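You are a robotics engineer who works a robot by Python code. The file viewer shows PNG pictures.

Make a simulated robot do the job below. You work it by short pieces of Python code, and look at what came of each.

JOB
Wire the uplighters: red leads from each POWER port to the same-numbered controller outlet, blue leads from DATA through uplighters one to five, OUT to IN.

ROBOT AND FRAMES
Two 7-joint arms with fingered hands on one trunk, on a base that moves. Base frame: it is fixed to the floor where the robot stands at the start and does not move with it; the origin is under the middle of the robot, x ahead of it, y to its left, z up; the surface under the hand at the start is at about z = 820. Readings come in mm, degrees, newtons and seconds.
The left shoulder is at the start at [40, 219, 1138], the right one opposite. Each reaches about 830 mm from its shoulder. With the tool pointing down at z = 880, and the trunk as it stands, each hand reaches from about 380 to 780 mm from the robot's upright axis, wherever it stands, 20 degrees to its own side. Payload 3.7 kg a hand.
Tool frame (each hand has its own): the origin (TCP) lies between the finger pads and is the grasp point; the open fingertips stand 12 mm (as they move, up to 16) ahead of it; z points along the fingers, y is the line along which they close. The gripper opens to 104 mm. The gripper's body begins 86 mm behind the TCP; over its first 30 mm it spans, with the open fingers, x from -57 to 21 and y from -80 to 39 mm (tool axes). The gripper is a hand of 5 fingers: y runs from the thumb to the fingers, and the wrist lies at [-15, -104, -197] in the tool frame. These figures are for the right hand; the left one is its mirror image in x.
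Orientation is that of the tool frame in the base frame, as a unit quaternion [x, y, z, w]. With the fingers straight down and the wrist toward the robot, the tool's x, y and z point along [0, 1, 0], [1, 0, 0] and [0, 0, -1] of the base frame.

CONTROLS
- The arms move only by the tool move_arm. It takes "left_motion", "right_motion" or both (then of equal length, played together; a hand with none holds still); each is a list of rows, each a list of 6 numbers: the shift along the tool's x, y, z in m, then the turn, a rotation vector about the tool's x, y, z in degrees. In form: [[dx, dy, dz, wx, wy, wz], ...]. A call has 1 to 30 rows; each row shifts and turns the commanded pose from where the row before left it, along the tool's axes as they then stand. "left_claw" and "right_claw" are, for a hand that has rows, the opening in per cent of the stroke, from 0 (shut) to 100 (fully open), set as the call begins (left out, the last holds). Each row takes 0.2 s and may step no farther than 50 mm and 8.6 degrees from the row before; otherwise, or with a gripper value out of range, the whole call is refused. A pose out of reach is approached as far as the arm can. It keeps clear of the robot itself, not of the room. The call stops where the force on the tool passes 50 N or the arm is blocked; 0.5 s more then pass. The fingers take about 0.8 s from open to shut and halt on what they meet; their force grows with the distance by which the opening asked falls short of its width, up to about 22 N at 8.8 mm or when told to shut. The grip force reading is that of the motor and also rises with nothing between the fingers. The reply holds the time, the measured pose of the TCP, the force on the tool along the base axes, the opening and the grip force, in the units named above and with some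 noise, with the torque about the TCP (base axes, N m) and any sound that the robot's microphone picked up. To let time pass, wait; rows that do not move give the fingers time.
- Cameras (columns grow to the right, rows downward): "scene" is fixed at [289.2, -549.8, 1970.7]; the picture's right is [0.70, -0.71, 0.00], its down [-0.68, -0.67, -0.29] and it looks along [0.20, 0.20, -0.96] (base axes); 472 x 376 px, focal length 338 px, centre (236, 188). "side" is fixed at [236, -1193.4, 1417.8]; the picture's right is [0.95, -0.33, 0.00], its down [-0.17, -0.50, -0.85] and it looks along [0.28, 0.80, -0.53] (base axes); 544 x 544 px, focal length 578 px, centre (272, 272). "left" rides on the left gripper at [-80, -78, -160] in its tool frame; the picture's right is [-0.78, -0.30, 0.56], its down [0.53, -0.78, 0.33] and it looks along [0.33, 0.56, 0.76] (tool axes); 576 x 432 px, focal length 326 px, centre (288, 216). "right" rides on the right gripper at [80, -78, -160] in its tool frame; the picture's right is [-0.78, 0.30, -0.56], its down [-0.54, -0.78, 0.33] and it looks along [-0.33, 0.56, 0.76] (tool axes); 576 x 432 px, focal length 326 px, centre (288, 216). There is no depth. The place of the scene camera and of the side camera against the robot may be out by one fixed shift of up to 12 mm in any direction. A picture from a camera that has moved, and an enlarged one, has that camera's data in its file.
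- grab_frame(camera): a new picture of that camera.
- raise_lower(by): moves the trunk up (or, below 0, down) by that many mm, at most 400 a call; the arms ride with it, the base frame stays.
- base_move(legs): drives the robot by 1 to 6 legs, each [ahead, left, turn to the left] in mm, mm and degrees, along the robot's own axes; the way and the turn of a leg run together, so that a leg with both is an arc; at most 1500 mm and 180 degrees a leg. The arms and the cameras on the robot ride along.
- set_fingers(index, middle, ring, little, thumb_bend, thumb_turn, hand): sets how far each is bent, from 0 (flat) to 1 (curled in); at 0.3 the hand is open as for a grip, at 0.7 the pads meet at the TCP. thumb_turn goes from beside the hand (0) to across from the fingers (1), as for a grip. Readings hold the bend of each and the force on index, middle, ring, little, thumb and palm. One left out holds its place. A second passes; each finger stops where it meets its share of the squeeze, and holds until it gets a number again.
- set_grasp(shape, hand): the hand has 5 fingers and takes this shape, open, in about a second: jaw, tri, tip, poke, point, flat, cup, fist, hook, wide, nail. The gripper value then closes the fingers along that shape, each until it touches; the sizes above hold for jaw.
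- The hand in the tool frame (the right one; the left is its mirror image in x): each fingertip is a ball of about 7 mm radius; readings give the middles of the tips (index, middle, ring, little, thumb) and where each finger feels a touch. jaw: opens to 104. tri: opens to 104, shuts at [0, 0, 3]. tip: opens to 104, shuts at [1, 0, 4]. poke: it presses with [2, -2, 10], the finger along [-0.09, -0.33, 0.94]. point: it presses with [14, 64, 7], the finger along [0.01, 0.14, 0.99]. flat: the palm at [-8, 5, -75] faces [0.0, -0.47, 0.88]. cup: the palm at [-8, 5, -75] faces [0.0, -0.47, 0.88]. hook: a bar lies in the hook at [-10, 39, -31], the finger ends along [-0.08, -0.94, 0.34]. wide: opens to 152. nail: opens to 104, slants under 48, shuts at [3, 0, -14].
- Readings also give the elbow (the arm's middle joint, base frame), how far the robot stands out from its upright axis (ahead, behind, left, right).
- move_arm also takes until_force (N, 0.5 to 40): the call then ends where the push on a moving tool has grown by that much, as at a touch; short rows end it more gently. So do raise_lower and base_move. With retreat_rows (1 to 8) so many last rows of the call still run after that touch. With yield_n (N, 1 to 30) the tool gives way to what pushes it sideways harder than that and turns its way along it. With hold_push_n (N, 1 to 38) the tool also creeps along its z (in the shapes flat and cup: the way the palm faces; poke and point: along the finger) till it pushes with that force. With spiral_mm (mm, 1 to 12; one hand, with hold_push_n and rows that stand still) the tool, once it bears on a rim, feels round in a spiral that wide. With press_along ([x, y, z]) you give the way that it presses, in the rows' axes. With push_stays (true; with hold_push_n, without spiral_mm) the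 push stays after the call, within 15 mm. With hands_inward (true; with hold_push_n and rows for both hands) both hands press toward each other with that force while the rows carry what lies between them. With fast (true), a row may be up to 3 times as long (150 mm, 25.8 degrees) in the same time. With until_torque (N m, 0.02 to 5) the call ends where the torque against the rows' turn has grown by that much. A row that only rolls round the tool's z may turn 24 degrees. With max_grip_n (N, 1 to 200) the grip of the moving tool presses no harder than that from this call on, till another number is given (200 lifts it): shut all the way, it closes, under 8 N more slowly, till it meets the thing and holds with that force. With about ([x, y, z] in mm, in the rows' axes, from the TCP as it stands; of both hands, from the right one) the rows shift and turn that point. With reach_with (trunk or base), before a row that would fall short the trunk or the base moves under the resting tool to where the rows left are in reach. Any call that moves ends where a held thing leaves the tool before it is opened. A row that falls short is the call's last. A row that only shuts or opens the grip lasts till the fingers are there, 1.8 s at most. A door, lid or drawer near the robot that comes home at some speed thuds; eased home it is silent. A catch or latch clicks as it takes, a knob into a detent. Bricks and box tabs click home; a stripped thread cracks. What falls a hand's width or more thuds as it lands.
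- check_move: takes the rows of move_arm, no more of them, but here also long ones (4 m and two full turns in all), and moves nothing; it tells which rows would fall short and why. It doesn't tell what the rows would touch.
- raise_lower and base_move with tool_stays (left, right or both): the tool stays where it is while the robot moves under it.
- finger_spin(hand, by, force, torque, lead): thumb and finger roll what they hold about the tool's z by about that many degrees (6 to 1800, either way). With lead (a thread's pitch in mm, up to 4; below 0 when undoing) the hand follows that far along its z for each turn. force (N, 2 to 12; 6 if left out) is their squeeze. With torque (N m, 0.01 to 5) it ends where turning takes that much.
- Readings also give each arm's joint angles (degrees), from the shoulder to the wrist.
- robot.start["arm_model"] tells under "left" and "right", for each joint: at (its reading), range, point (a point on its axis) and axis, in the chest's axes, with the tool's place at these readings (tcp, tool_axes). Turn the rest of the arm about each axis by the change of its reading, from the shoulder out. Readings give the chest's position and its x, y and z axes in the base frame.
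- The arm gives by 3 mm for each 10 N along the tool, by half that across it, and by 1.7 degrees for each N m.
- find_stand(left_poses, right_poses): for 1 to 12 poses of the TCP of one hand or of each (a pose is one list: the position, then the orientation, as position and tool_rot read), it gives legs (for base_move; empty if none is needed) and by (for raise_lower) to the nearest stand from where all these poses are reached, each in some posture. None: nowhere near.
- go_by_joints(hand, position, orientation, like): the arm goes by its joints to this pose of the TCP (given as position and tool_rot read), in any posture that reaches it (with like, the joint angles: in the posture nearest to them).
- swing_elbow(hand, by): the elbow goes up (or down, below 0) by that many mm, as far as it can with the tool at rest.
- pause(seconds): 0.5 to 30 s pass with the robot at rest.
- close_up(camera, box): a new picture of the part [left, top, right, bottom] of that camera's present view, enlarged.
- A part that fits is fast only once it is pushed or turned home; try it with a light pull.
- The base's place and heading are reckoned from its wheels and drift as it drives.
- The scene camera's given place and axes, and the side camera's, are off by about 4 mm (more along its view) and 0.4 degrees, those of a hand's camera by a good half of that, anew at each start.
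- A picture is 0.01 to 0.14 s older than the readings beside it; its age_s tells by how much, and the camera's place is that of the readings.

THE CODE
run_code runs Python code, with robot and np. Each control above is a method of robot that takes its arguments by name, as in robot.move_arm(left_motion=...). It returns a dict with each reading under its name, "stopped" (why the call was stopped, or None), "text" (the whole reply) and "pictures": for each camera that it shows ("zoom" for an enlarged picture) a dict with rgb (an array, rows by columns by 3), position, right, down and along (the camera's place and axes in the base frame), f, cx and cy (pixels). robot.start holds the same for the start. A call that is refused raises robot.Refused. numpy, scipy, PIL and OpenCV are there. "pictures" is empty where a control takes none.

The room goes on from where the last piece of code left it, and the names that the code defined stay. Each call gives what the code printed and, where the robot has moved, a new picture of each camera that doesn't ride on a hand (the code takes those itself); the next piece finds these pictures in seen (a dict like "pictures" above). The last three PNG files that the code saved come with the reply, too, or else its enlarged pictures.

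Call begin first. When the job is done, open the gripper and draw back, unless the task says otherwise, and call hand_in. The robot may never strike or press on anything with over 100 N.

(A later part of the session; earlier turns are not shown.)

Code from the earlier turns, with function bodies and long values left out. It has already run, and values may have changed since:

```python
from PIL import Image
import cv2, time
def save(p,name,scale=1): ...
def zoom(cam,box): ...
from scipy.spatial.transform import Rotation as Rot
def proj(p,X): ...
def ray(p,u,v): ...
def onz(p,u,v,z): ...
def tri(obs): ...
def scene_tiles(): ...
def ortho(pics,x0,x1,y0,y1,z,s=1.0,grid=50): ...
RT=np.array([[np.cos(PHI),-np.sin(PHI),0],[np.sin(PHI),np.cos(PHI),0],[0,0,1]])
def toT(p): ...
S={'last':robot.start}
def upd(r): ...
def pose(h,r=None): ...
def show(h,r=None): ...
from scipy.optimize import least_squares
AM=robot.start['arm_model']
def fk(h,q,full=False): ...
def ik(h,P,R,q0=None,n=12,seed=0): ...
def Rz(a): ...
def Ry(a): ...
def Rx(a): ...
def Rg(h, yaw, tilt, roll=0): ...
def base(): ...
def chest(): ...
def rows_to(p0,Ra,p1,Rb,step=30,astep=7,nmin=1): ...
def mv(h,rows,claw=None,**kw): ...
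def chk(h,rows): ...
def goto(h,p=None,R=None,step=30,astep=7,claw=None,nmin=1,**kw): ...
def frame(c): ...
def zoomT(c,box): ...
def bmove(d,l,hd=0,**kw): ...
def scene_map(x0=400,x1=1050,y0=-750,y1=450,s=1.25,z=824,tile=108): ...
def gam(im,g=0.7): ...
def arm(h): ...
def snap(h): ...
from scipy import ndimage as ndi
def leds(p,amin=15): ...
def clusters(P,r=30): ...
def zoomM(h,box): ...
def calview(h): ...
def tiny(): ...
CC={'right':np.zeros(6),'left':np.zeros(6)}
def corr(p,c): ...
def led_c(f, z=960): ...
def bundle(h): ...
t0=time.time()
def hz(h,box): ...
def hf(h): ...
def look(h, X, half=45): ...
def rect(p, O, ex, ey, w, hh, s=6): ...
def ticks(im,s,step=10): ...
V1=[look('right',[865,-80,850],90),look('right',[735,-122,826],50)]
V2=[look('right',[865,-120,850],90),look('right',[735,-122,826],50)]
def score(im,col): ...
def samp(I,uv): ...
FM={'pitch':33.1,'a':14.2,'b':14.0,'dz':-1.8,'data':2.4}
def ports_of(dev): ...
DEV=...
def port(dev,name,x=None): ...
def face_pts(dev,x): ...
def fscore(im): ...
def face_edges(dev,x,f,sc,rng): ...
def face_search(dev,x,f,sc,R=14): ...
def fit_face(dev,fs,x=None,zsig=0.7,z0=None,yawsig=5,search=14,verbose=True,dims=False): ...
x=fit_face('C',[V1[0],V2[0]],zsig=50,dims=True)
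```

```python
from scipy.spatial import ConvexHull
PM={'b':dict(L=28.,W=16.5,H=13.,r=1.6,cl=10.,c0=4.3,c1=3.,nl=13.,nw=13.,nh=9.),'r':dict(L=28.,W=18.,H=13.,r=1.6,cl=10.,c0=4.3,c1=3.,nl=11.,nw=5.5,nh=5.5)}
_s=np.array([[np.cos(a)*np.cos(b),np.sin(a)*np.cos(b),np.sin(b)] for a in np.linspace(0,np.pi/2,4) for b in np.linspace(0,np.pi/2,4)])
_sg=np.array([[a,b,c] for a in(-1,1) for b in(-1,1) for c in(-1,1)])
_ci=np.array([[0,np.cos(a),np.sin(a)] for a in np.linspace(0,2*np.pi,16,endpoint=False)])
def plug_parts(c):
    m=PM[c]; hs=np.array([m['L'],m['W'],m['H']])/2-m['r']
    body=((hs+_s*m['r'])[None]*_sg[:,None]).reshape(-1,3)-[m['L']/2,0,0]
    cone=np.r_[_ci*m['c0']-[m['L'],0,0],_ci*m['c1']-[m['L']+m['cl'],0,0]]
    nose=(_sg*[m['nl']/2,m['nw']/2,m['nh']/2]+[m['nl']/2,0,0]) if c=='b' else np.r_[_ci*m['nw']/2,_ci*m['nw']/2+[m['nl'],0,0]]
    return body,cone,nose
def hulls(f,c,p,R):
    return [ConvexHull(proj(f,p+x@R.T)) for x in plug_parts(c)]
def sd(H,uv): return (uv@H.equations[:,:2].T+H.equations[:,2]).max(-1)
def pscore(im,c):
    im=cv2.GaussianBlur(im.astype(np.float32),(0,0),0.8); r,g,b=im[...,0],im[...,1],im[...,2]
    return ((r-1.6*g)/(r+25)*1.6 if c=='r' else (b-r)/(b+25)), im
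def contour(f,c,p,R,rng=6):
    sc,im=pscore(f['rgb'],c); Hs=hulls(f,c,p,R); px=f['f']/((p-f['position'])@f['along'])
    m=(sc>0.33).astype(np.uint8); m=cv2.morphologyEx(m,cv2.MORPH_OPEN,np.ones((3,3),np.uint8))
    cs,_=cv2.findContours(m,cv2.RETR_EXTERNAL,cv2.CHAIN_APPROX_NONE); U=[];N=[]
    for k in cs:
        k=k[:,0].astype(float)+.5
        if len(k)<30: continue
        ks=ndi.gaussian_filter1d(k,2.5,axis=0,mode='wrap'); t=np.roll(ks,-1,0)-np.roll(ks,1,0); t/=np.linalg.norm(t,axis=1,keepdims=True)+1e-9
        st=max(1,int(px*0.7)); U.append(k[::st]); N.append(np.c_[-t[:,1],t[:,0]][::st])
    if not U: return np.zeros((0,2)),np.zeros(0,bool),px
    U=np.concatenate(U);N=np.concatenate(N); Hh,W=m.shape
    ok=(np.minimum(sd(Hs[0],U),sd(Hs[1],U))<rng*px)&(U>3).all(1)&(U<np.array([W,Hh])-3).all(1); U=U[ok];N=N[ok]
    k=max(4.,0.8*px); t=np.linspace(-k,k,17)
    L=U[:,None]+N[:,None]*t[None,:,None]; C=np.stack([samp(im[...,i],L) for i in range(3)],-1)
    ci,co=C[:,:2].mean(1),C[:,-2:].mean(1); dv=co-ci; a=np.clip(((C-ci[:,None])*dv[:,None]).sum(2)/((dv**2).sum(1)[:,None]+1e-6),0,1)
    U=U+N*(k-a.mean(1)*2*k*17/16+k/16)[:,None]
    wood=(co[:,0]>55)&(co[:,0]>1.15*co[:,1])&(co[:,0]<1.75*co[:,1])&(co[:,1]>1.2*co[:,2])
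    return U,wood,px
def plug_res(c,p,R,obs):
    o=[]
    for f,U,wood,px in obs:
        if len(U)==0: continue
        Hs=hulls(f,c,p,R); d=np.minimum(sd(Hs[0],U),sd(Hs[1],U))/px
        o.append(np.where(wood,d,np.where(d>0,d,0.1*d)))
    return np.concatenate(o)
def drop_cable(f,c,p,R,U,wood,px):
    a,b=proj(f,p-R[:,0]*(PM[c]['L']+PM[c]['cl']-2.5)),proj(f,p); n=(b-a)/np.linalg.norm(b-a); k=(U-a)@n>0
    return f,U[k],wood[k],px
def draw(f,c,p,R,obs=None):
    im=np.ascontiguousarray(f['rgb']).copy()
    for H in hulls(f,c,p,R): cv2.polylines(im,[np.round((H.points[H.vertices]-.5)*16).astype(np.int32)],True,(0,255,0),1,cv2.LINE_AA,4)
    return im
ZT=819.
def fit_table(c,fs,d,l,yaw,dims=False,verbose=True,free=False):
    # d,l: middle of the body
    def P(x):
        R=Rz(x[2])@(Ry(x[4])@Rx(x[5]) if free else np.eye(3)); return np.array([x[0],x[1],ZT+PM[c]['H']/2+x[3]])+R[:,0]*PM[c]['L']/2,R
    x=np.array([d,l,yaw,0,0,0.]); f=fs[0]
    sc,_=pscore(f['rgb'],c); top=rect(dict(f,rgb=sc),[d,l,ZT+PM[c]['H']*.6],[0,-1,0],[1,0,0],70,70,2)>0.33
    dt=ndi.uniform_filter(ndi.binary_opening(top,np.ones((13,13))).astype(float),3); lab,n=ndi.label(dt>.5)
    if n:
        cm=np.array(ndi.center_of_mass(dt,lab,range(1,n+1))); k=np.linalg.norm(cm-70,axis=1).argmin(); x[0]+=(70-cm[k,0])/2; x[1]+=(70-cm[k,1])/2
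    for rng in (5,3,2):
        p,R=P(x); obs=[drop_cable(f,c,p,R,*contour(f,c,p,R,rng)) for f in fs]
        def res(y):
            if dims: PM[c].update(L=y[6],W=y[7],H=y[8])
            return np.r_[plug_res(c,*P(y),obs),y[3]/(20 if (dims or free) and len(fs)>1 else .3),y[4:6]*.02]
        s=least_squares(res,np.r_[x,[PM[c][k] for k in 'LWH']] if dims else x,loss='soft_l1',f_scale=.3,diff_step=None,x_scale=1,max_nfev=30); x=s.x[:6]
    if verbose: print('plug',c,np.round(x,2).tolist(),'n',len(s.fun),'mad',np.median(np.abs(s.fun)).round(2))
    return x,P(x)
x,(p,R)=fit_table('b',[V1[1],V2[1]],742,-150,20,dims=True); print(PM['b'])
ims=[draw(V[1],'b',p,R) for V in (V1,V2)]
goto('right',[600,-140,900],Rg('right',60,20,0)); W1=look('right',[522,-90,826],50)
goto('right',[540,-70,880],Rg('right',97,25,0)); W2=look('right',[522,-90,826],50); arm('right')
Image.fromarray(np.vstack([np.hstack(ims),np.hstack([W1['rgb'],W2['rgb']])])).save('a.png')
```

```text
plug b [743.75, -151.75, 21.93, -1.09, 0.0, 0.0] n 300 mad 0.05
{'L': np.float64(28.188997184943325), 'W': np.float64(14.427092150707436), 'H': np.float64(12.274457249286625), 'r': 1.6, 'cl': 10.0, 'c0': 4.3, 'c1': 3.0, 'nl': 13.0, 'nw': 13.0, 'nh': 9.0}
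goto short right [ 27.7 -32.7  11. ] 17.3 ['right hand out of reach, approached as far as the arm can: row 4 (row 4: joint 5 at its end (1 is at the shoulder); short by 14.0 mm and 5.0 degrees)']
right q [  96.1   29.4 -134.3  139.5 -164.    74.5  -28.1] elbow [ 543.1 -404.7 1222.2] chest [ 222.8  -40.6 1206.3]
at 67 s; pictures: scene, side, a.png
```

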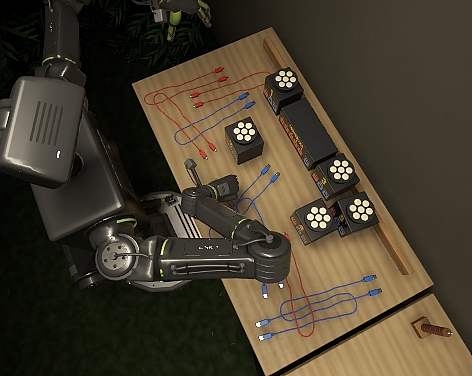

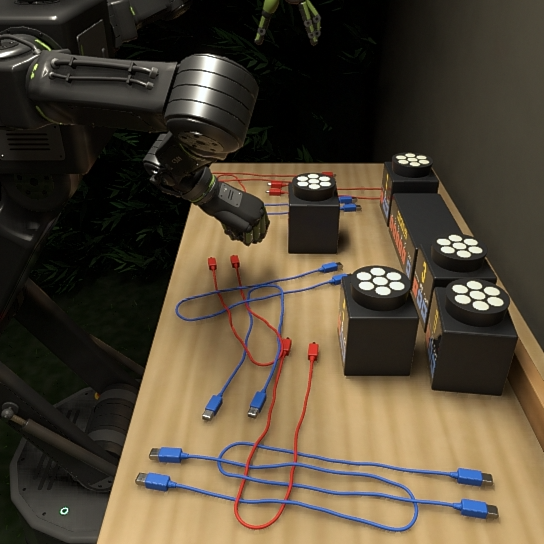

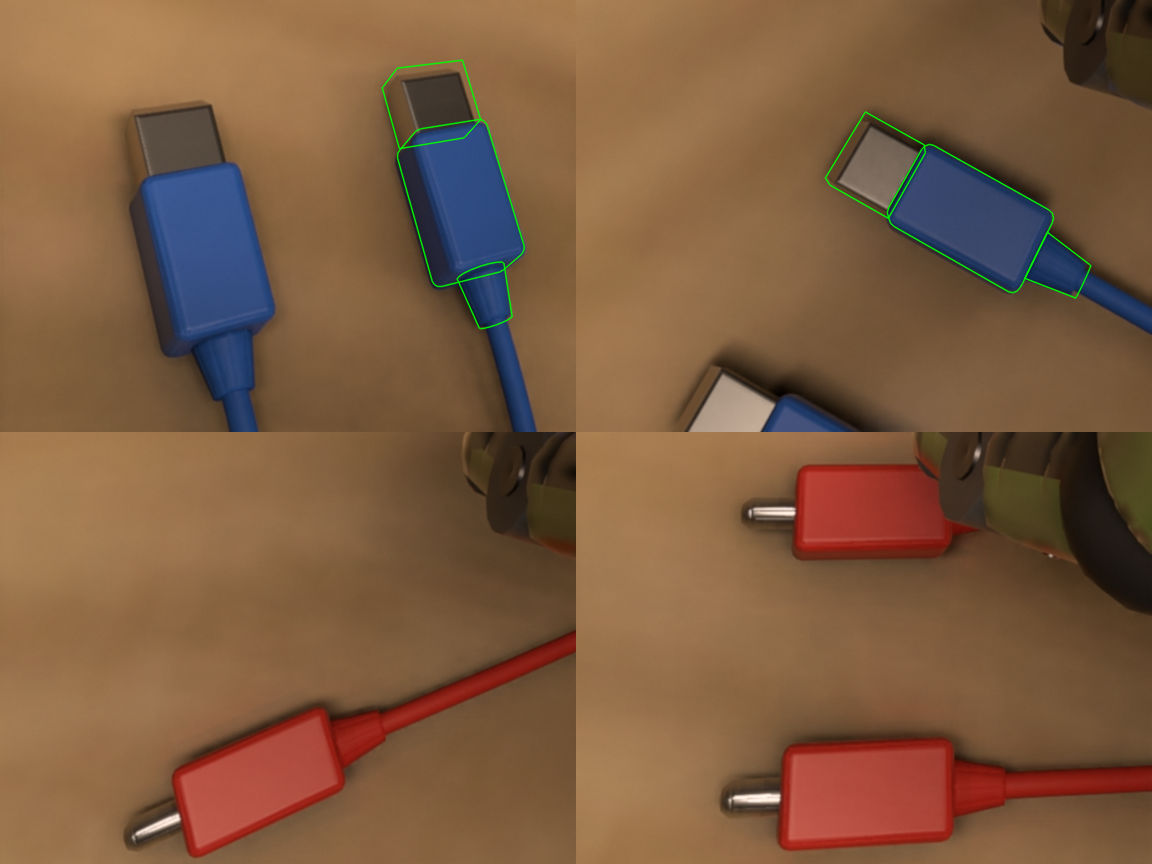

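```python
PM['b'].update(nl=12.,nw=12.,nh=8.,cl=9.6,c0=4.2,c1=2.9); PM['r'].update(cl=9.6,c0=4.2,c1=2.9,nl=10.)
ZT=818.
x,(p,R)=fit_table('r',[W2,W1],500,-92,97,dims=True); print(PM['r'])
ims=[draw(V,'r',p,R) for V in (W1,W2)]
x2,_=fit_table('r',[W2],543,-85,97)
Image.fromarray(np.hstack(ims)).save('a.png')
_goto=goto
class Short(Exception): pass
def reach_ok(h,p,R):
    p0,Ra=pose(h); rows=rows_to(p0,Ra,np.array(p,float),R,40,8)
    if len(rows)>30: rows=rows_to(p0,Ra,np.array(p,float),R,100,20)
    t=chk(h,rows)['text']; return t.startswith('every row'),t
def goto(h,p=None,R=None,check=True,**kw):
    p0,Ra=pose(h); p=p0 if p is None else np.array(p,float); R=Ra if R is None else R
    if check:
        ok,t=reach_ok(h,p,R)
        if not ok: raise Short(t[:700])
    return _goto(h,p,R,**kw)
# reach map for the right hand in the high-elbow family, chest at z=1205
def ik1(h,P,R,q0,w=1.5):
    m=AM[h]; rg=np.array(m['range']); mid=rg.mean(1); half=(rg[:,1]-rg[:,0])/2
    def f(q):
        p,r,pts=fk(h,q,True); return np.r_[p-P,Rot.from_matrix(r@R.T).as_rotvec()*300,w*((q-mid)/half)**5,0.03*max(0,-130-pts[3][2])]
    s=least_squares(f,np.clip(q0,rg[:,0]+1,rg[:,1]-1),bounds=(rg[:,0],rg[:,1]),max_nfev=40)
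    return (float(np.min(half-np.abs(s.x-mid))) if np.linalg.norm(s.fun[:6])<1.5 else -1),s.x
q0=np.array([84,34,-107,106,-142,87,-28.])
for yaw in [0,97,180,-90]:
    print('yaw',yaw)
    for d in [350,450,550,620,680]:
        qq=q0.copy(); qq[6]=np.clip(-28-yaw*1.0,-160,160)
        print(d,[round(ik1('right',np.array([d,l,830-1205.]),Rg('right',yaw,25),qq)[0]) for l in [100,0,-100,-200,-300,-400,-500,-600]])
```

```text
plug r [501.16, -95.81, 100.33, -1.81, 0.0, -0.0] n 137 mad 0.03
{'L': np.float64(28.412738212243138), 'W': np.float64(15.074991996811075), 'H': np.float64(8.549029261398603), 'r': 1.6, 'cl': 9.6, 'c0': 4.2, 'c1': 2.9, 'nl': 10.0, 'nw': 5.5, 'nh': 5.5}
plug r [545.45, -87.07, 100.81, 0.02, 0.0, 0.0] n 178 mad 0.37
yaw 0
350 [-1, 10, 16, 14, 14, 4, 2, 6]
450 [0, 13, 19, 19, 22, 15, 12, 16]
550 [-1, 11, 23, 26, 28, 23, 22, 27]
620 [-1, -1, 22, 32, 32, 29, 31, 32]
680 [-1, -1, -1, 27, 36, 36, 17, -1]
yaw 97
350 [0, -1, 0, 18, 27, -1, -1, -1]
450 [8, 8, 16, 34, 10, -1, -1, -1]
550 [24, 25, 36, 34, -1, -1, 5, -1]
620 [25, 41, 36, 8, -1, -1, -1, -1]
680 [-1, 16, 5, -1, -1, -1, -1, -1]
yaw 180
350 [-1, -1, -1, -1, -1, -1, -1, -1]
450 [-1, -1, -1, -1, -1, -1, -1, -1]
550 [-1, -1, -1, -1, -1, -1, -1, -1]
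620 [-1, -1, -1, -1, -1, -1, -1, -1]
680 [-1, -1, -1, -1, -1, -1, -1, -1]
yaw -90
350 [-1, 12, 20, 20, 19, 17, 16, 19]
450 [-1, -1, 8, 13, 14, 14, 15, -1]
550 [-1, -1, -1, -1, -1, -1, -1, -1]
620 [-1, -1, -1, -1, -1, -1, -1, -1]
680 [-1, -1, -1, -1, -1, -1, -1, -1]
at 67 s; pictures: a.png
```

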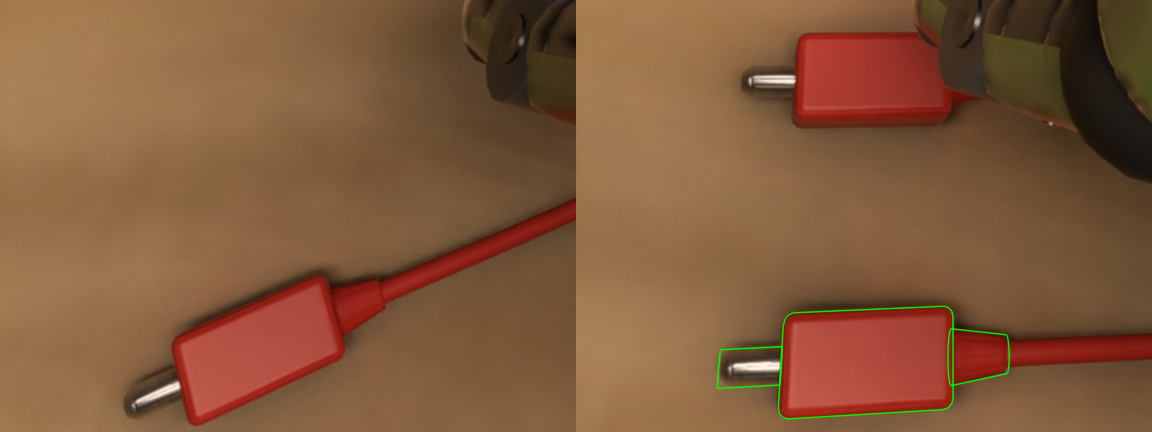

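```python
PM['r'].update(L=28,W=15.5,H=12)
x2,_=fit_table('r',[W2,W1],545,-87,100,dims=True); print(PM['r'])
def tips(h):
    p,R=pose(h); return p+np.array(S['last'][h+'_fingertips'])@R.T
def draw_tips(im,f,h):
    for X in tips(h)[[0,4]]:
        u,v=proj(f,X); cv2.circle(im,(int(u),int(v)),int(7*f['f']/((X-f['position'])@f['along'])),(0,255,255),1,cv2.LINE_AA)
    return im
goto('right',[580,-130,930],Rg('right',80,18))
bmove(60,60,0)
GX=19.; TILT=18
def grasp_pose(h,c,x,tilt=None,gx=None,dz=0):
    R=Rg(h,x[2],TILT if tilt is None else tilt); gx=GX if gx is None else gx
    c0=np.array([x[0],x[1],ZT+7.3+dz])+Rz(x[2])[:,0]*(PM[c]['L']/2-gx)
    return c0-R@np.array([0,0,3.6]),R
p,R=grasp_pose('right','r',x2,dz=45); goto('right',p+[0,0,50],R); goto('right',p,R); arm('right')
f=look('right',[x2[0],x2[1],840],60); x,(pp,RR)=fit_table('r',[f],*x2[:3])
Image.fromarray(draw_tips(draw(f,'r',pp,RR),f,'right')).resize((864,648)).save('a.png')
```

```text
plug r [544.38, -86.61, 100.95, 2.23, -0.0, -0.0] n 337 mad 0.06
{'L': np.float64(27.029865660691357), 'W': np.float64(14.535858045968979), 'H': np.float64(13.280722013228477), 'r': 1.6, 'cl': 9.6, 'c0': 4.2, 'c1': 2.9, 'nl': 10.0, 'nw': 5.5, 'nh': 5.5}
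base [50.5 65.1  0.5] None
right q [  92.2   50.9 -122.5  107.5 -135.8   27.4  -97.8] elbow [ 306.  -392.5 1203.3] chest [  55.7   61.7 1204.9]
plug r [542.03, -86.36, 100.78, -0.02, 0.0, 0.0] n 131 mad 0.11
at 72 s; pictures: scene, side, a.png
```

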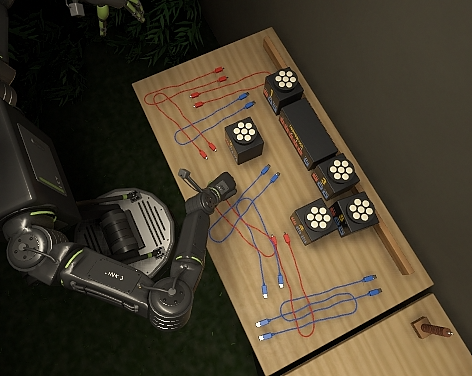

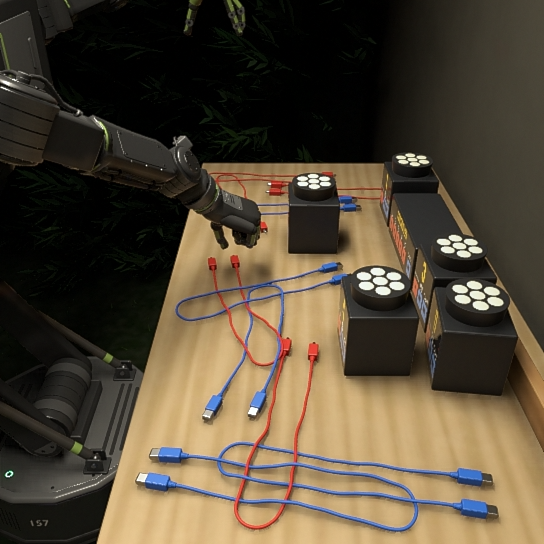

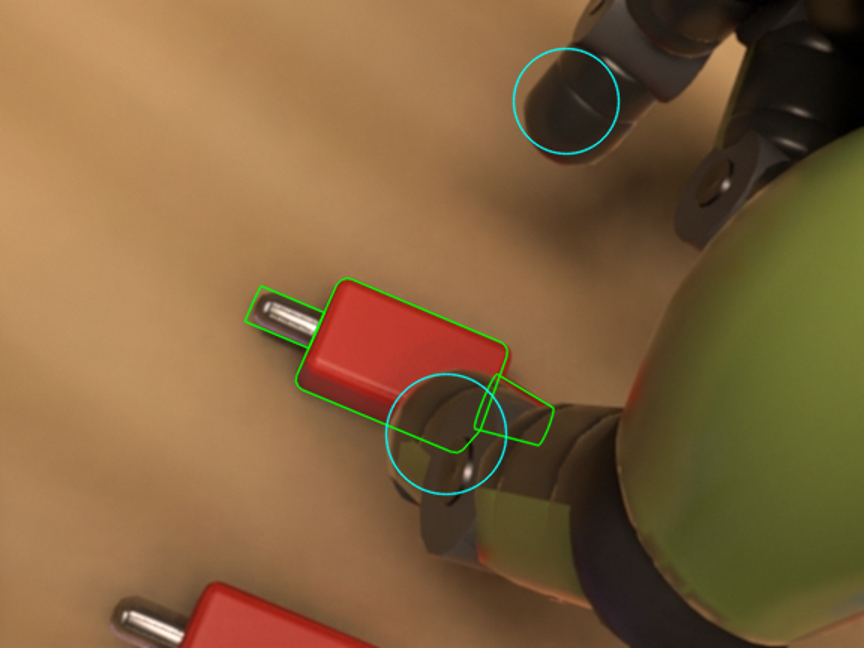

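```python
for c in 'rb': PM[c].update(L=28.,W=14.5,H=12.4)
def wrows(h,v,n=1):
    R=pose(h)[1]; return [list(map(float,R.T@np.array(v,float)/1000/n))+[0,0,0] for _ in range(n)]
def F(h,r=None):
    r=r or S['last']; return RT.T@np.array(r.get(h+'_mean force',r[h+'_contact_force']),float)
def extra(r=None):
    r=r or S['last']; skip=('left_','right_','time','trunk travel','robot x','stands out','chest ','right joints allow','left joints allow')
    return [l for l in r['text'].split('\n') if not l.startswith(skip)]
x,_=fit_table('r',[f],*x[:3])
p,R=grasp_pose('right','r',x,dz=14); goto('right',p,R); goto('right',p,R)
f=look('right',[x[0],x[1],826],45); x,(pp,RR)=fit_table('r',[f],*x[:3])
p,R=grasp_pose('right','r',x,dz=6); goto('right',p,R); print(pose('right')[0]-p)
r=mv('right',wrows('right',[0,0,-12],12),until_force=2.5); show('right'); print(tips('right')[[0,4]],extra())
r=mv('right',wrows('right',[0,0,0.8])); show('right'); print(tips('right')[[0,4]])
r=mv('right',[[0]*6],claw=0); show('right'); print(tips('right')[[0,4]],r['right_fingertips'],extra())
f1=look('right',pose('right')[0],45)
r=mv('right',wrows('right',[0,0,40],5)); show('right'); print(r['right_fingertips'],extra())
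f2=look('right',pose('right')[0],45); s2=look('side',pose('right')[0],45)
Image.fromarray(np.hstack([draw(f1,'r',pp,RR),f2['rgb'],s2['rgb'][56:488]])).save('a.png')
```

```text
plug r [542.29, -86.7, 100.71, -0.01, 0.0, 0.0] n 133 mad 0.21
plug r [542.19, -86.41, 100.48, 0.37, 0.0, 0.0] n 152 mad 0.26
[-1.4  0.7  0.8]
right t 75.8 p [542.7 -91.4 833.7] F [-0.1  0.1  0.7] w 30.3 g 0.0 ff [0.1, 0.0, 0.1, 0.1, 0.4, 0.0] stop stopped in row 5 (right hand): the force on the tool changed by as much as was asked; the commanded pose now lies on the row's line, as far along as the tool got
[[564.6 -86.2 830.5]
 [519.6 -95.1 830.4]] ["stopped in row 5 (right hand): the force on the tool changed by as much as was asked; the commanded pose now lies on the row's line, as far along as the tool got"]
right t 76.3 p [543.  -91.4 832.2] F [-0.1 -0.4 -0.4] w 30.7 g 0.1 ff [0.1, 0.0, 0.0, 0.0, 0.0, 0.1] stop None
[[564.9 -86.3 829. ]
 [519.6 -94.6 828.8]]
right t 78.0 p [543.  -91.2 832.3] F [-0.5  0.  -0.3] w 9.4 g 22.1 ff [21.6, 0.0, 0.0, 0.0, 21.7, 0.1] stop None
[[554.7 -87.4 828.6]
 [531.8 -93.4 828.4]] [[0.4, 12.1, 4.1], [-8.3, -3.1, -52.4], [-24.6, -6.6, -61.3], [-36.3, -8.3, -66.8], [-1.3, -11.5, 3.6]] []
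right t 79.4 p [542.  -90.9 873.9] F [-0.8 -0.5 -0.6] w 9.8 g 22.0 ff [21.7, 0.0, 0.0, 0.0, 21.7, 0.1] stop None
[[0.4, 12.1, 4.1], [-7.4, -2.9, -58.8], [-24.5, -4.0, -66.7], [-36.8, -4.8, -69.4], [-1.1, -12.2, 2.4]] []
at 79 s; pictures: scene, side, a.png
```

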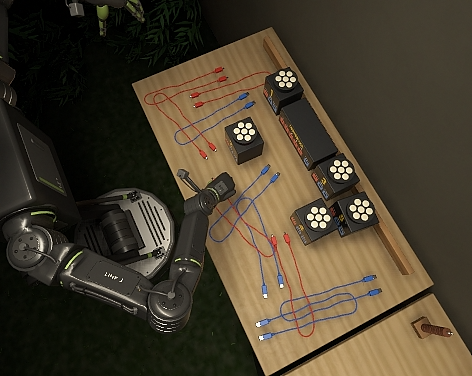

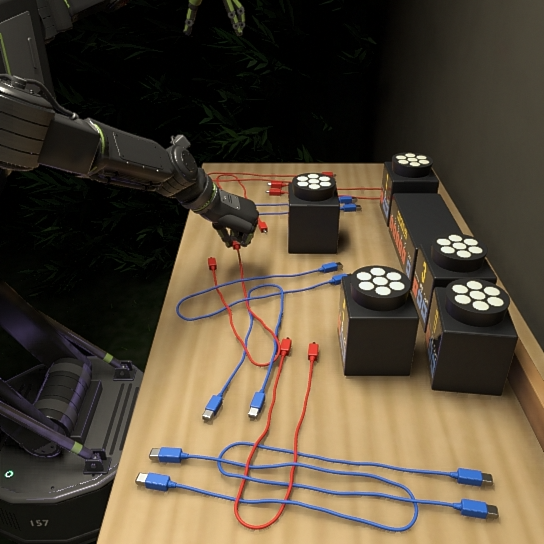

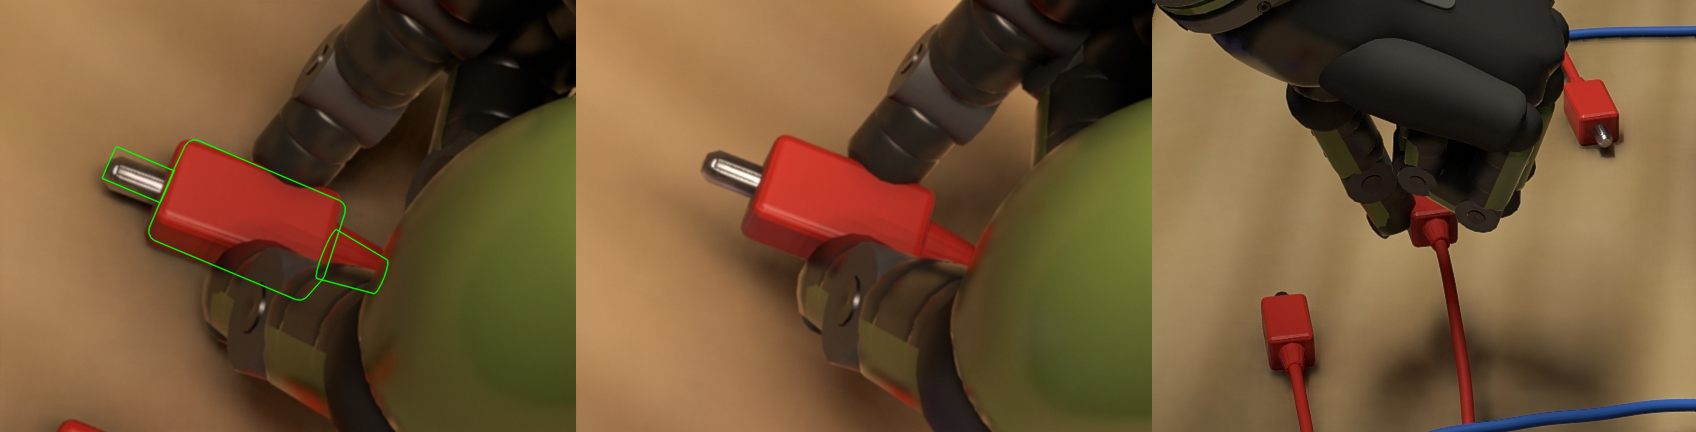

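```python
HELD={}
def fit_hand(h,c,fs,x0=None,tilt=None,verbose=True,ysig=.5,asig=3.):
    # x: grip point offsets (along plug, lateral, up) and yaw,pitch,roll against the nominal level plug
    tilt=TILT if tilt is None else tilt
    pT,RTool=pose(h); Rn=RTool@Rg(h,0,tilt).T; mid=pT+RTool@np.array([0,0,3.6])
    def P(x):
        R=Rn@Rz(x[3])@Ry(-x[4])@Rx(x[5]); return mid+R@np.array([x[0],x[1],x[2]]),R
    def run(x,rngs):
        for rng in rngs:
            p,R=P(x); obs=[drop_cable(f,c,p,R,*contour(f,c,p,R,rng)) for f in fs]
            s=least_squares(lambda y:np.r_[plug_res(c,*P(y),obs),y[1]/ysig*.5,y[3]/asig*.5,y[5]/asig*.3,(y[2]+1.5)/3*.3],x,loss='soft_l1',f_scale=.3,max_nfev=25); x=s.x
        return x,s
    x,s=run(np.array([GX,0,-1.5,0,0,0.]) if x0 is None else np.array(x0,float),(7,4,2.5))
    p,R=P(x); HELD[h]=dict(c=c,x=x,p=RTool.T@(p-pT),R=RTool.T@R,tilt=tilt)
    if verbose: print('held',np.round(x,1).tolist(),'n',len(s.fun),'mad',np.median(np.abs(s.fun)).round(2))
    return p,R
p,R=fit_hand('right','r',[f2]); im=draw(f2,'r',p,R); im2=draw(s2,'r',p,R)
p,R=fit_hand('right','r',[f2],asig=30,ysig=2); im3=draw(f2,'r',p,R)
Image.fromarray(np.hstack([im,im3,im2[56:488]])).save('a.png')
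```

```text
held [17.0, -4.9, -6.9, -0.7, -9.2, 6.6] n 144 mad 0.25
held [17.1, -6.5, -8.0, -0.3, -9.2, 11.1] n 142 mad 0.28
at 79 s; pictures: a.png
```

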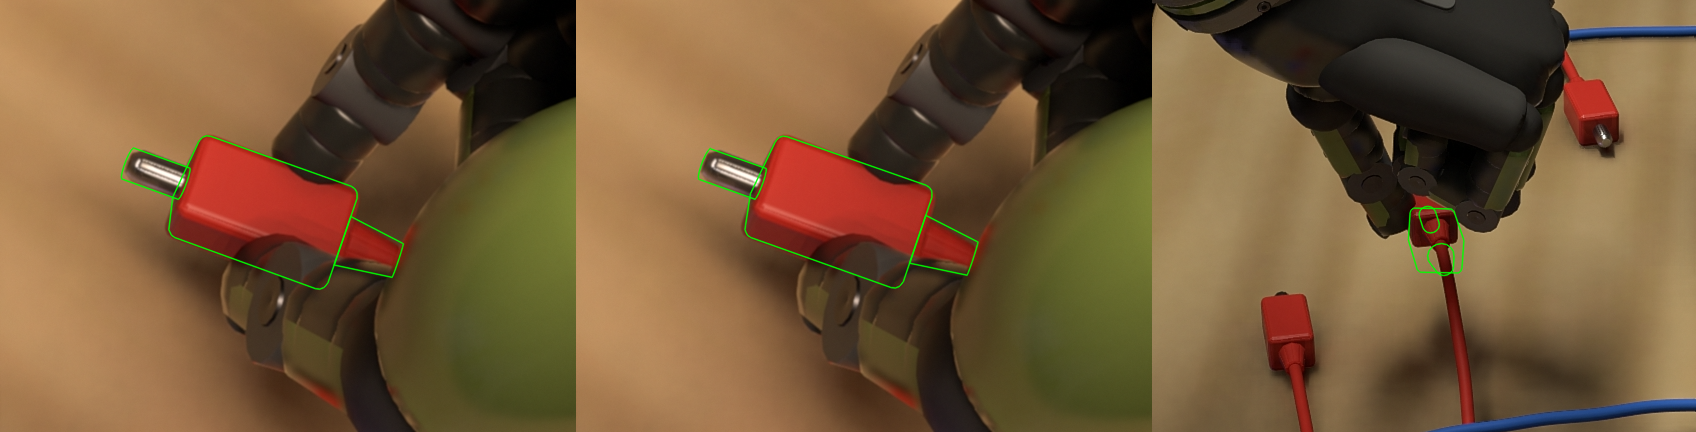

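```python
goto('right',[540,-150,900],Rg('right',60,TILT)); goto('right',[530,-200,900],Rg('right',0,TILT)); arm('right')
bmove(230,50,0)
goto('right',[690,-216,900],Rg('right',0,TILT)); arm('right'); show('right'); print(S['last']['right_fingertips'])
f3=look('right',pose('right')[0],45); s3=look('side',pose('right')[0]+[10,0,0],45)
p,R=fit_hand('right','r',[f3],ysig=.01)
Image.fromarray(np.hstack([draw_tips(draw(f3,'r',p,R),f3,'right'),draw_tips(draw(s3,'r',p,R),s3,'right')[56:488],s3['rgb'][56:488]])).save('a.png'); save(hf('right'),'b.png')
```

```text
right q [  81.6   42.  -103.4  109.7 -129.4  105.5  -13.3] elbow [ 342.  -354.8 1170.6] chest [  55.4   61.7 1207.8]
base [234.3  46.4  -0.2] None
right q [  83.7   42.1 -107.3  113.9 -128.1  105.4   -8.9] elbow [ 519.1 -376.5 1175.4] chest [ 237.2   46.8 1209. ]
right t 86.7 p [ 688.4 -215.   900. ] F [-0.2 -0.3 -0.8] w 9.7 g 22.2 ff [20.7, 0.0, 0.0, 0.1, 20.7, 0.0] stop None
[[0.4, 12.1, 4.1], [-7.4, -2.9, -58.8], [-24.5, -4.0, -66.7], [-36.8, -4.8, -69.4], [0.2, -10.5, 3.4]]
held [19.9, -0.0, -3.4, -1.3, 0.0, 1.9] n 170 mad 0.18
at 87 s; pictures: scene, side, a.png, b.png
```

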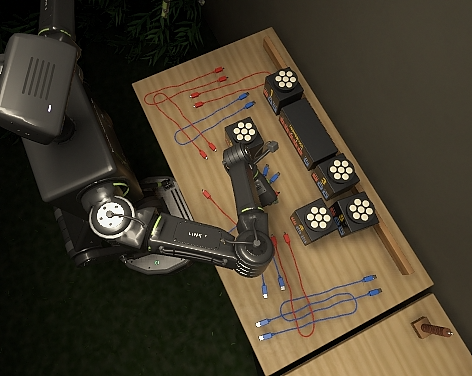

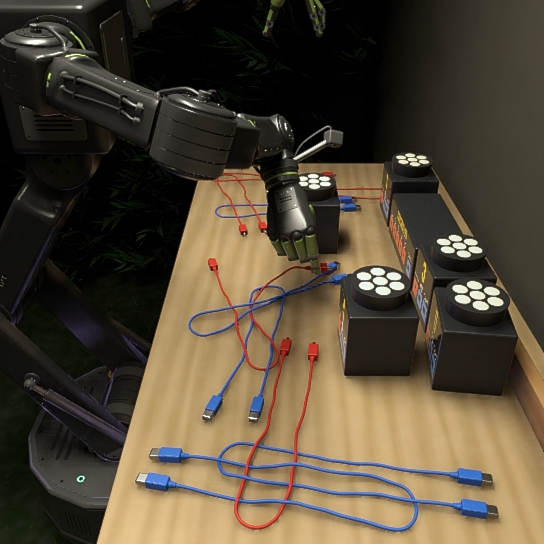

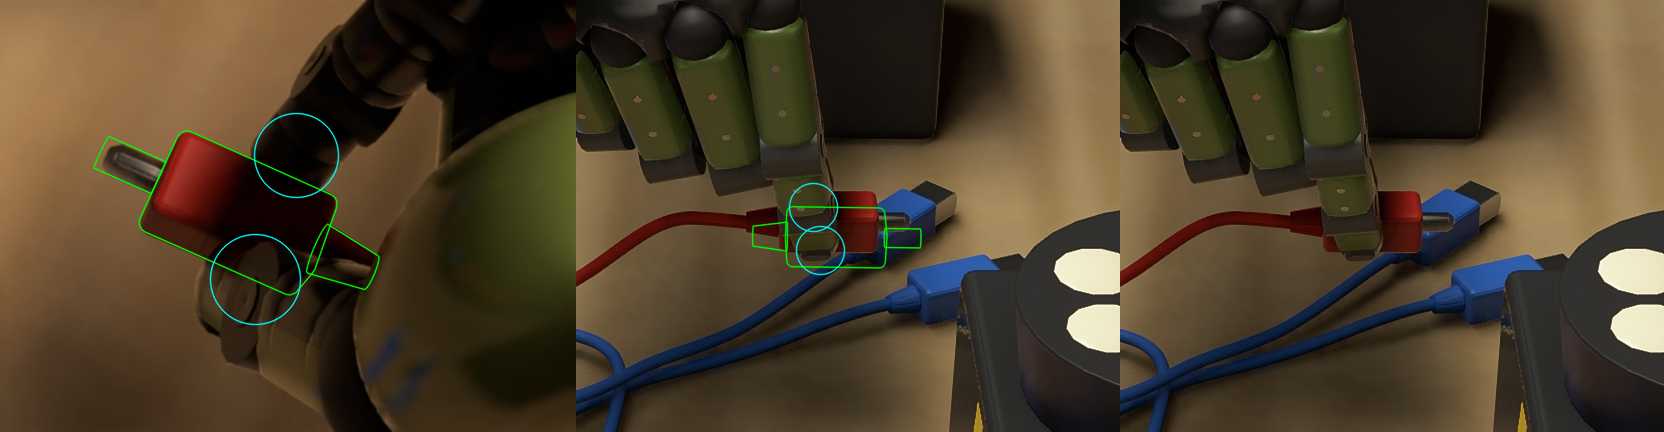

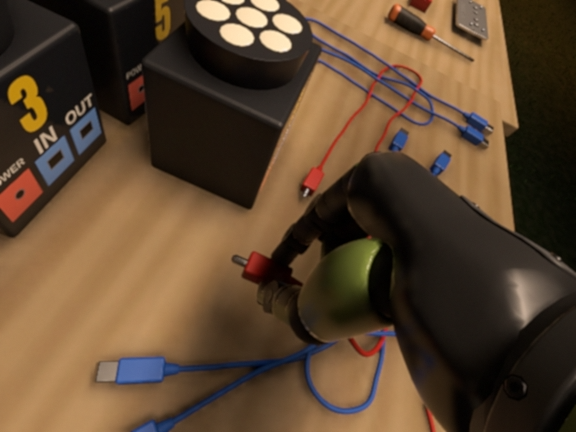

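```python
PM['r'].update(L=27.3,W=14.2,H=12.1,nl=9.)
p,R=fit_hand('right','r',[f3],ysig=.01)
def plug_now(h):
    p,R=pose(h); return p+R@HELD[h]['p'],R@HELD[h]['R']
def tcp_for(h,dev,name,gap,off=(0,0),roll=0):
    # tool pose that puts the plug's nose tip gap mm before the port; off = (left, up)
    H=HELD[h]; Rp=Rz(DEV[dev][3]); X=port(dev,name)+Rp@np.array([-gap-PM[H['c']]['nl'],off[0],off[1]])
    R=Rp@Rx(roll)@H['R'].T; return X-R@H['p'],R
def draw_face(im,f,dev):
    P,N,C=face_pts(dev,DEV[dev])
    for u,v in proj(f,P): cv2.circle(im,(int(u),int(v)),1,(255,255,0),-1)
    return im
DEV['C']=np.array([869,-41.5,851.7,-0.7]); 
for k in '12345': DEV[k][2]=851.7
DEV['3'][[0,3]]=869,-0.7
goto('right',[740,-190,880],Rg('right',25,TILT)); g1=look('right',DEV['3'][:3],70); DEV['3']=fit_face('3',[g1],zsig=5)
p,R=tcp_for('right','3','P',65); goto('right',p,R); goto('right',p,R); arm('right')
g2=look('right',DEV['3'][:3],70); DEV['3']=fit_face('3',[g2],zsig=5,search=5)
f4=look('right',pose('right')[0],45); p,R=fit_hand('right','r',[f4],ysig=.01)
Image.fromarray(np.hstack([draw_face(g1['rgb'].copy(),g1,'3'),draw_face(g2['rgb'].copy(),g2,'3'),draw(f4,'r',p,R)])).save('a.png')
```

```text
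held [19.6, 0.0, -2.6, -0.6, 1.1, 6.8] n 169 mad 0.15
face 3 [864.07, -248.75, 855.39, -0.78] n 86 mad 0.24
right q [  80.    29.7 -108.6   88.5 -131.4  100.4  -19.1] elbow [ 551.9 -315.1 1152.9] chest [ 238.    47.4 1207.6]
face 3 [863.34, -248.03, 854.92, -0.27] n 86 mad 0.26
held [18.4, 0.0, -4.4, 1.7, 1.9, 10.3] n 149 mad 0.17
at 90 s; pictures: scene, side, a.png
```

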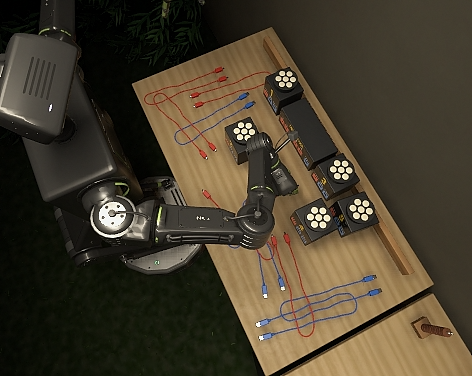

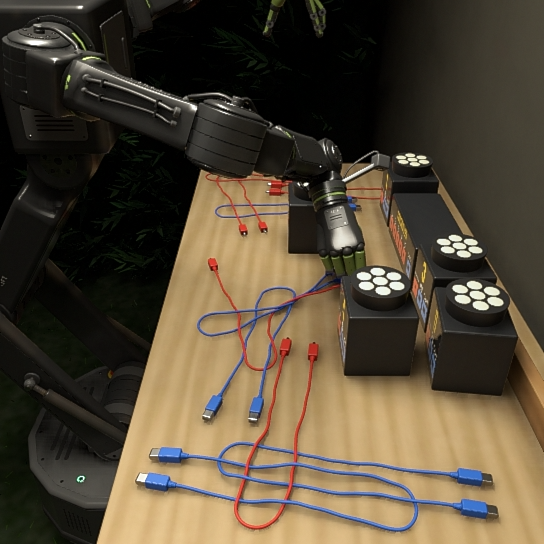

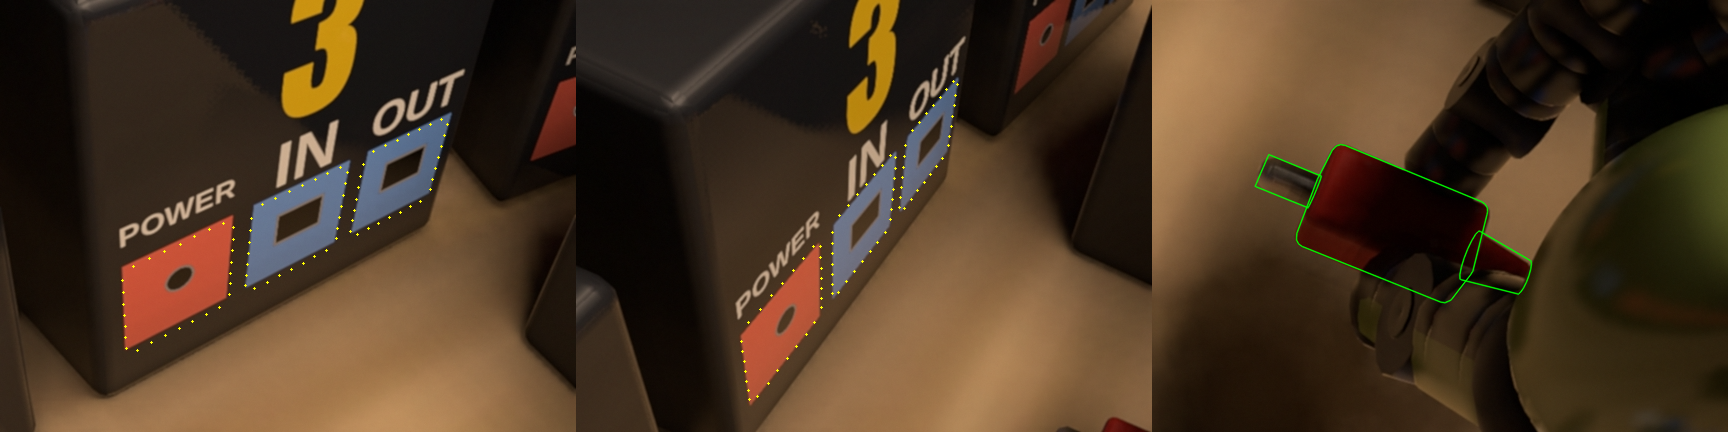

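```python
FMS={'C':dict(FM),'L':dict(FM)}
def setfm(dev): FM.update(FMS['C' if dev=='C' else 'L'])
_ff=fit_face; _po=ports_of; _fp=face_pts
x=_ff('3',[g1,g2],zsig=50,dims=True,search=0); print(FM)
for g in (g1,g2): _ff('3',[g],x,zsig=50,search=0)
R=Rz(x[3])
ims=[ticks(rect(g,x[:3],-R[:,1],[0,0,1],120,44,10),10,5) for g in (g1,g2)]
FMS['L']=dict(FM); FM.update(FMS['C']); xc=DEV['C']; R=Rz(xc[3])
ims.append(ticks(rect(V1[0],xc[:3]-R[:,1]*67.3,-R[:,1],[0,0,1],120,44,10),10,5))
Image.fromarray(np.vstack(ims)).save('a.png')
```

```text
face 3 [862.52, -246.83, 857.26, -0.15] n 170 mad 0.37
{'pitch': np.float64(33.80212568021753), 'a': np.float64(14.16223770989377), 'b': np.float64(13.871975120365024), 'dz': -1.8, 'data': np.float64(2.3885443663073738)}
face 3 [862.74, -247.41, 857.36, -0.54] n 86 mad 0.07
face 3 [862.74, -246.85, 856.41, -0.1] n 86 mad 0.12
at 90 s; pictures: a.png
```

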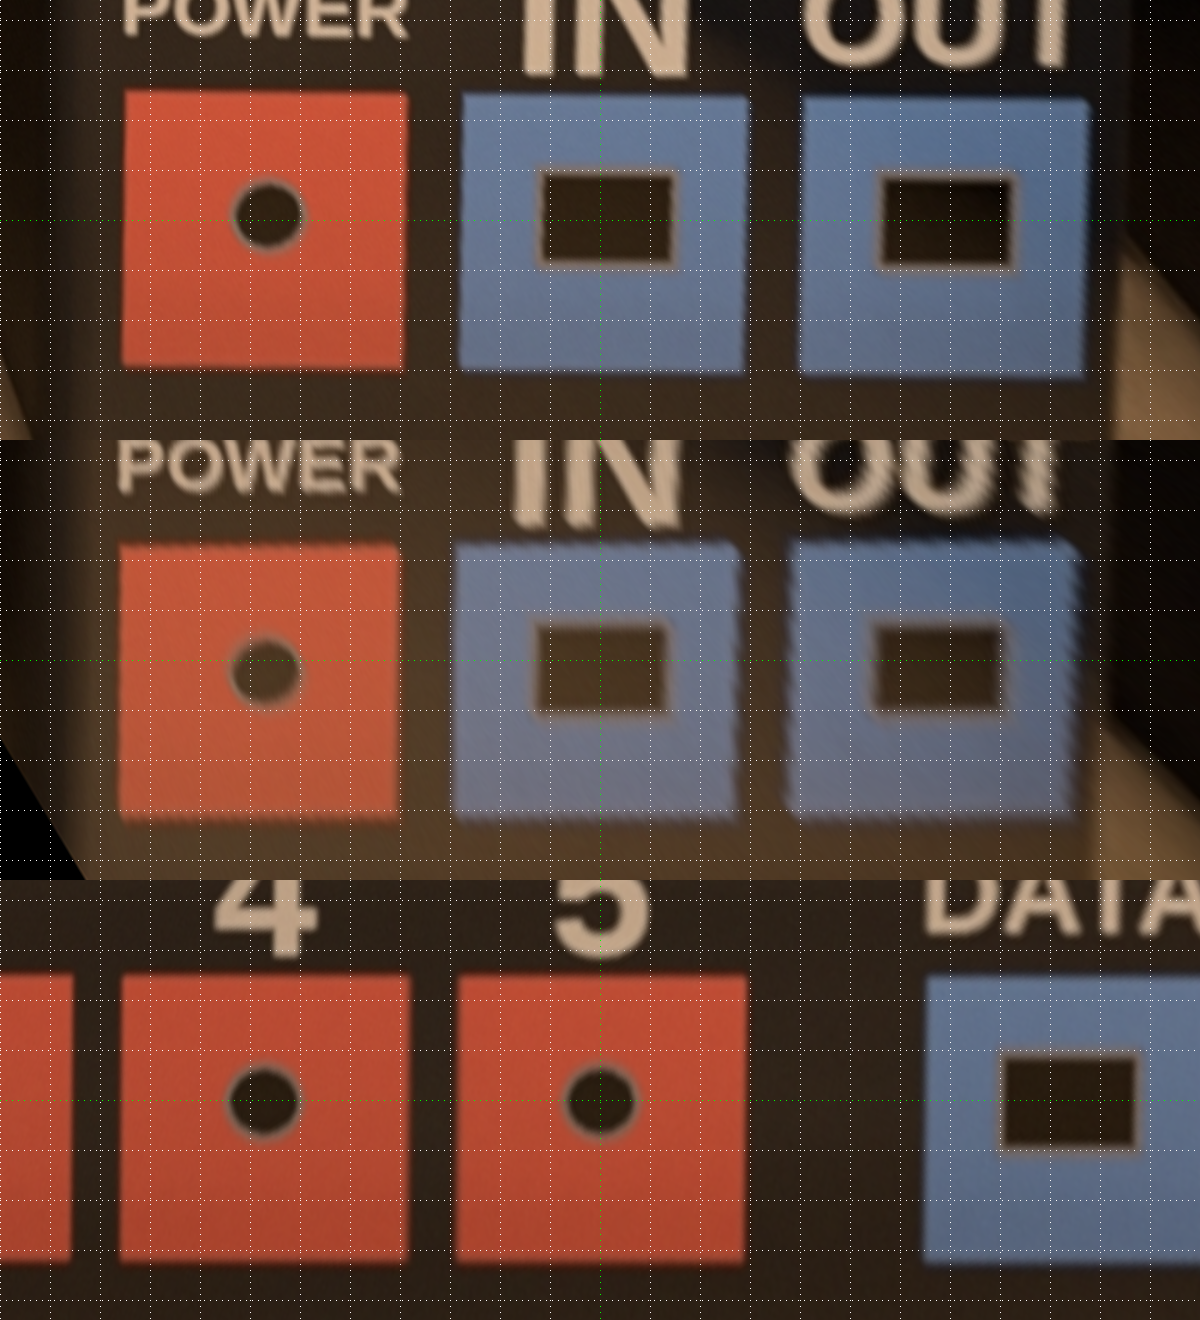

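```python
FMS['C'].update(pitch=33.,a=14.1,b=14.05,dz=-1.75); FMS['L'].update(dz=-1.5)
def ports_of(dev): setfm(dev); return _po(dev)
DEV['C']=np.array([865,-43,855.5,-.5]); ZH=856.; ZT=820.5
for k in '1245': DEV[k][2]=ZH
DEV['3']=fit_face('3',[g2],x,zsig=2,z0=ZH,search=0)
def pscore(im,c):
    im=cv2.GaussianBlur(im.astype(np.float32),(0,0),1.0); r,g,b=im[...,0],im[...,1],im[...,2]
    return ((r-1.6*g)/(r+12)*1.45 if c=='r' else (b-r)/(b+12)), im
p,R=fit_hand('right','r',[f4],ysig=.01,asig=.7)
p,R=fit_hand('right','r',[f3],ysig=.01,asig=.7)
def settle(h,p,R,n=3,tol=.4):
    for i in range(n):
        goto(h,p,R,check=(i==0))
        if np.linalg.norm(pose(h)[0]-p)<tol: break
    return pose(h)[0]-p
p,R=tcp_for('right','3','P',6); print(settle('right',p,R)); 
def rel(h,dev,name):
    p,R=plug_now(h); Rp=Rz(DEV[dev][3]); return Rp.T@(p+R[:,0]*PM[HELD[h]['c']]['nl']-port(dev,name))
print('tip rel',rel('right','3','P'))
f5=look('right',port('3','P')-[15,0,0],45); s5=look('scene',port('3','P')-[15,0,0],45)
r=mv('right',wrows('right',[14,0,0],14),until_force=3); show('right'); print('tip rel',rel('right','3','P'),extra())
f6=look('right',port('3','P')-[15,0,0],45)
Image.fromarray(gam(np.hstack([f5['rgb'],f6['rgb']]))).save('a.png')
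```

```text
face 3 [862.75, -246.87, 856.08, -0.1] n 86 mad 0.11
held [18.6, 0.0, -4.7, 0.8, -0.1, 7.8] n 151 mad 0.19
Traceback (most recent call last):
  File "code23", line 14, in fit_hand
    x,s=run(np.array([GX,0,-1.5,0,0,0.]) if x0 is None else np.array(x0,float),(7,4,2.5))
        ~~~^^^^^^^^^^^^^^^^^^^^^^^^^^^^^^^^^^^^^^^^^^^^^^^^^^^^^^^^^^^^^^^^^^^^^^^^^^^^^^
  File "code23", line 12, in run
    s=least_squares(lambda y:np.r_[plug_res(c,*P(y),obs),y[1]/ysig*.5,y[3]/asig*.5,y[5]/asig*.3,(y[2]+1.5)/3*.3],x,loss='soft_l1',f_scale=.3,max_nfev=25); x=s.x
  File "code23", line 12, in <lambda>
    s=least_squares(lambda y:np.r_[plug_res(c,*P(y),obs),y[1]/ysig*.5,y[3]/asig*.5,y[5]/asig*.3,(y[2]+1.5)/3*.3],x,loss='soft_l1',f_scale=.3,max_nfev=25); x=s.x
                                   ~~~~~~~~^^^^^^^^^^^^^
  File "code19", line 43, in plug_res
    return np.concatenate(o)
           ~~~~~~~~~~~~~~^^^
ValueError: need at least one array to concatenate
at 90 s; pictures: none, as the robot has not moved
```

```python
CT={}
def camM(f): return np.c_[f['right'],f['down'],f['along']]
def set_ct(h):
    upd(robot.pause(seconds=0.5)); f=hf(h); p,R=pose(h)
    nom={'right':([80,-78,-160],),'left':([-80,-78,-160],)}
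    CT[h]=(R.T@(f['position']-p),R.T@camM(f)); print(CT[h][0])
def tool_of(h,f):
    R=camM(f)@CT[h][1].T; return f['position']-R@CT[h][0],R
set_ct('right')
def rob(r,s=.3): return np.sign(r)*s*np.sqrt(2*(np.sqrt(1+(r/s)**2)-1))
def fit_hand(h,c,fs,x0=None,tilt=None,verbose=True,ysig=.05,asig=3.,rsig=2.):
    tilt=TILT if tilt is None else tilt
    pT,RTool=tool_of(h,fs[0]); Rn=RTool@Rg(h,0,tilt).T; mid=pT+RTool@np.array([0,0,3.6])
    def P(x):
        R=Rn@Rz(x[3])@Ry(-x[4])@Rx(x[5]); return mid+R@np.array([x[0],x[1],x[2]]),R
    x=np.array([GX,0,-1.5,0,0,0.]) if x0 is None else np.array(x0,float)
    for rng in (7,4,2.5):
        p,R=P(x); obs=[drop_cable(f,c,p,R,*contour(f,c,p,R,rng)) for f in fs]
        s=least_squares(lambda y:np.r_[rob(plug_res(c,*P(y),obs)),y[1]/ysig,y[3]/asig,y[5]/rsig,(y[2]+1.5)/3,y[4]/20],x,max_nfev=25); x=s.x
    p,R=P(x); HELD[h]=dict(c=c,x=x,p=RTool.T@(p-pT),R=RTool.T@R,tilt=tilt)
    if verbose: print('held',np.round(x,1).tolist(),'n',len(s.fun),'mad',np.median(np.abs(s.fun)).round(2))
    return p,R
ims=[]
for ff in (f1,f2,f4,f3):
    p,R=fit_hand('right','r',[ff]); ims.append(draw(ff,'r',p,R)[80:360,60:460])
Image.fromarray(gam(np.hstack(ims))).save('a.png')
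```

```text
[  75.   -80.8 -159.4]
held [18.6, 0.0, -5.5, 0.9, -7.8, 1.4] n 139 mad 0.27
held [18.5, 0.0, -5.1, 1.1, -5.8, 1.0] n 142 mad 0.27
held [18.4, 0.0, -5.4, 1.7, 1.4, 1.7] n 154 mad 0.21
held [18.7, 0.0, -5.4, 0.0, -1.2, 1.8] n 149 mad 0.22
at 90 s; pictures: scene, side, a.png
```

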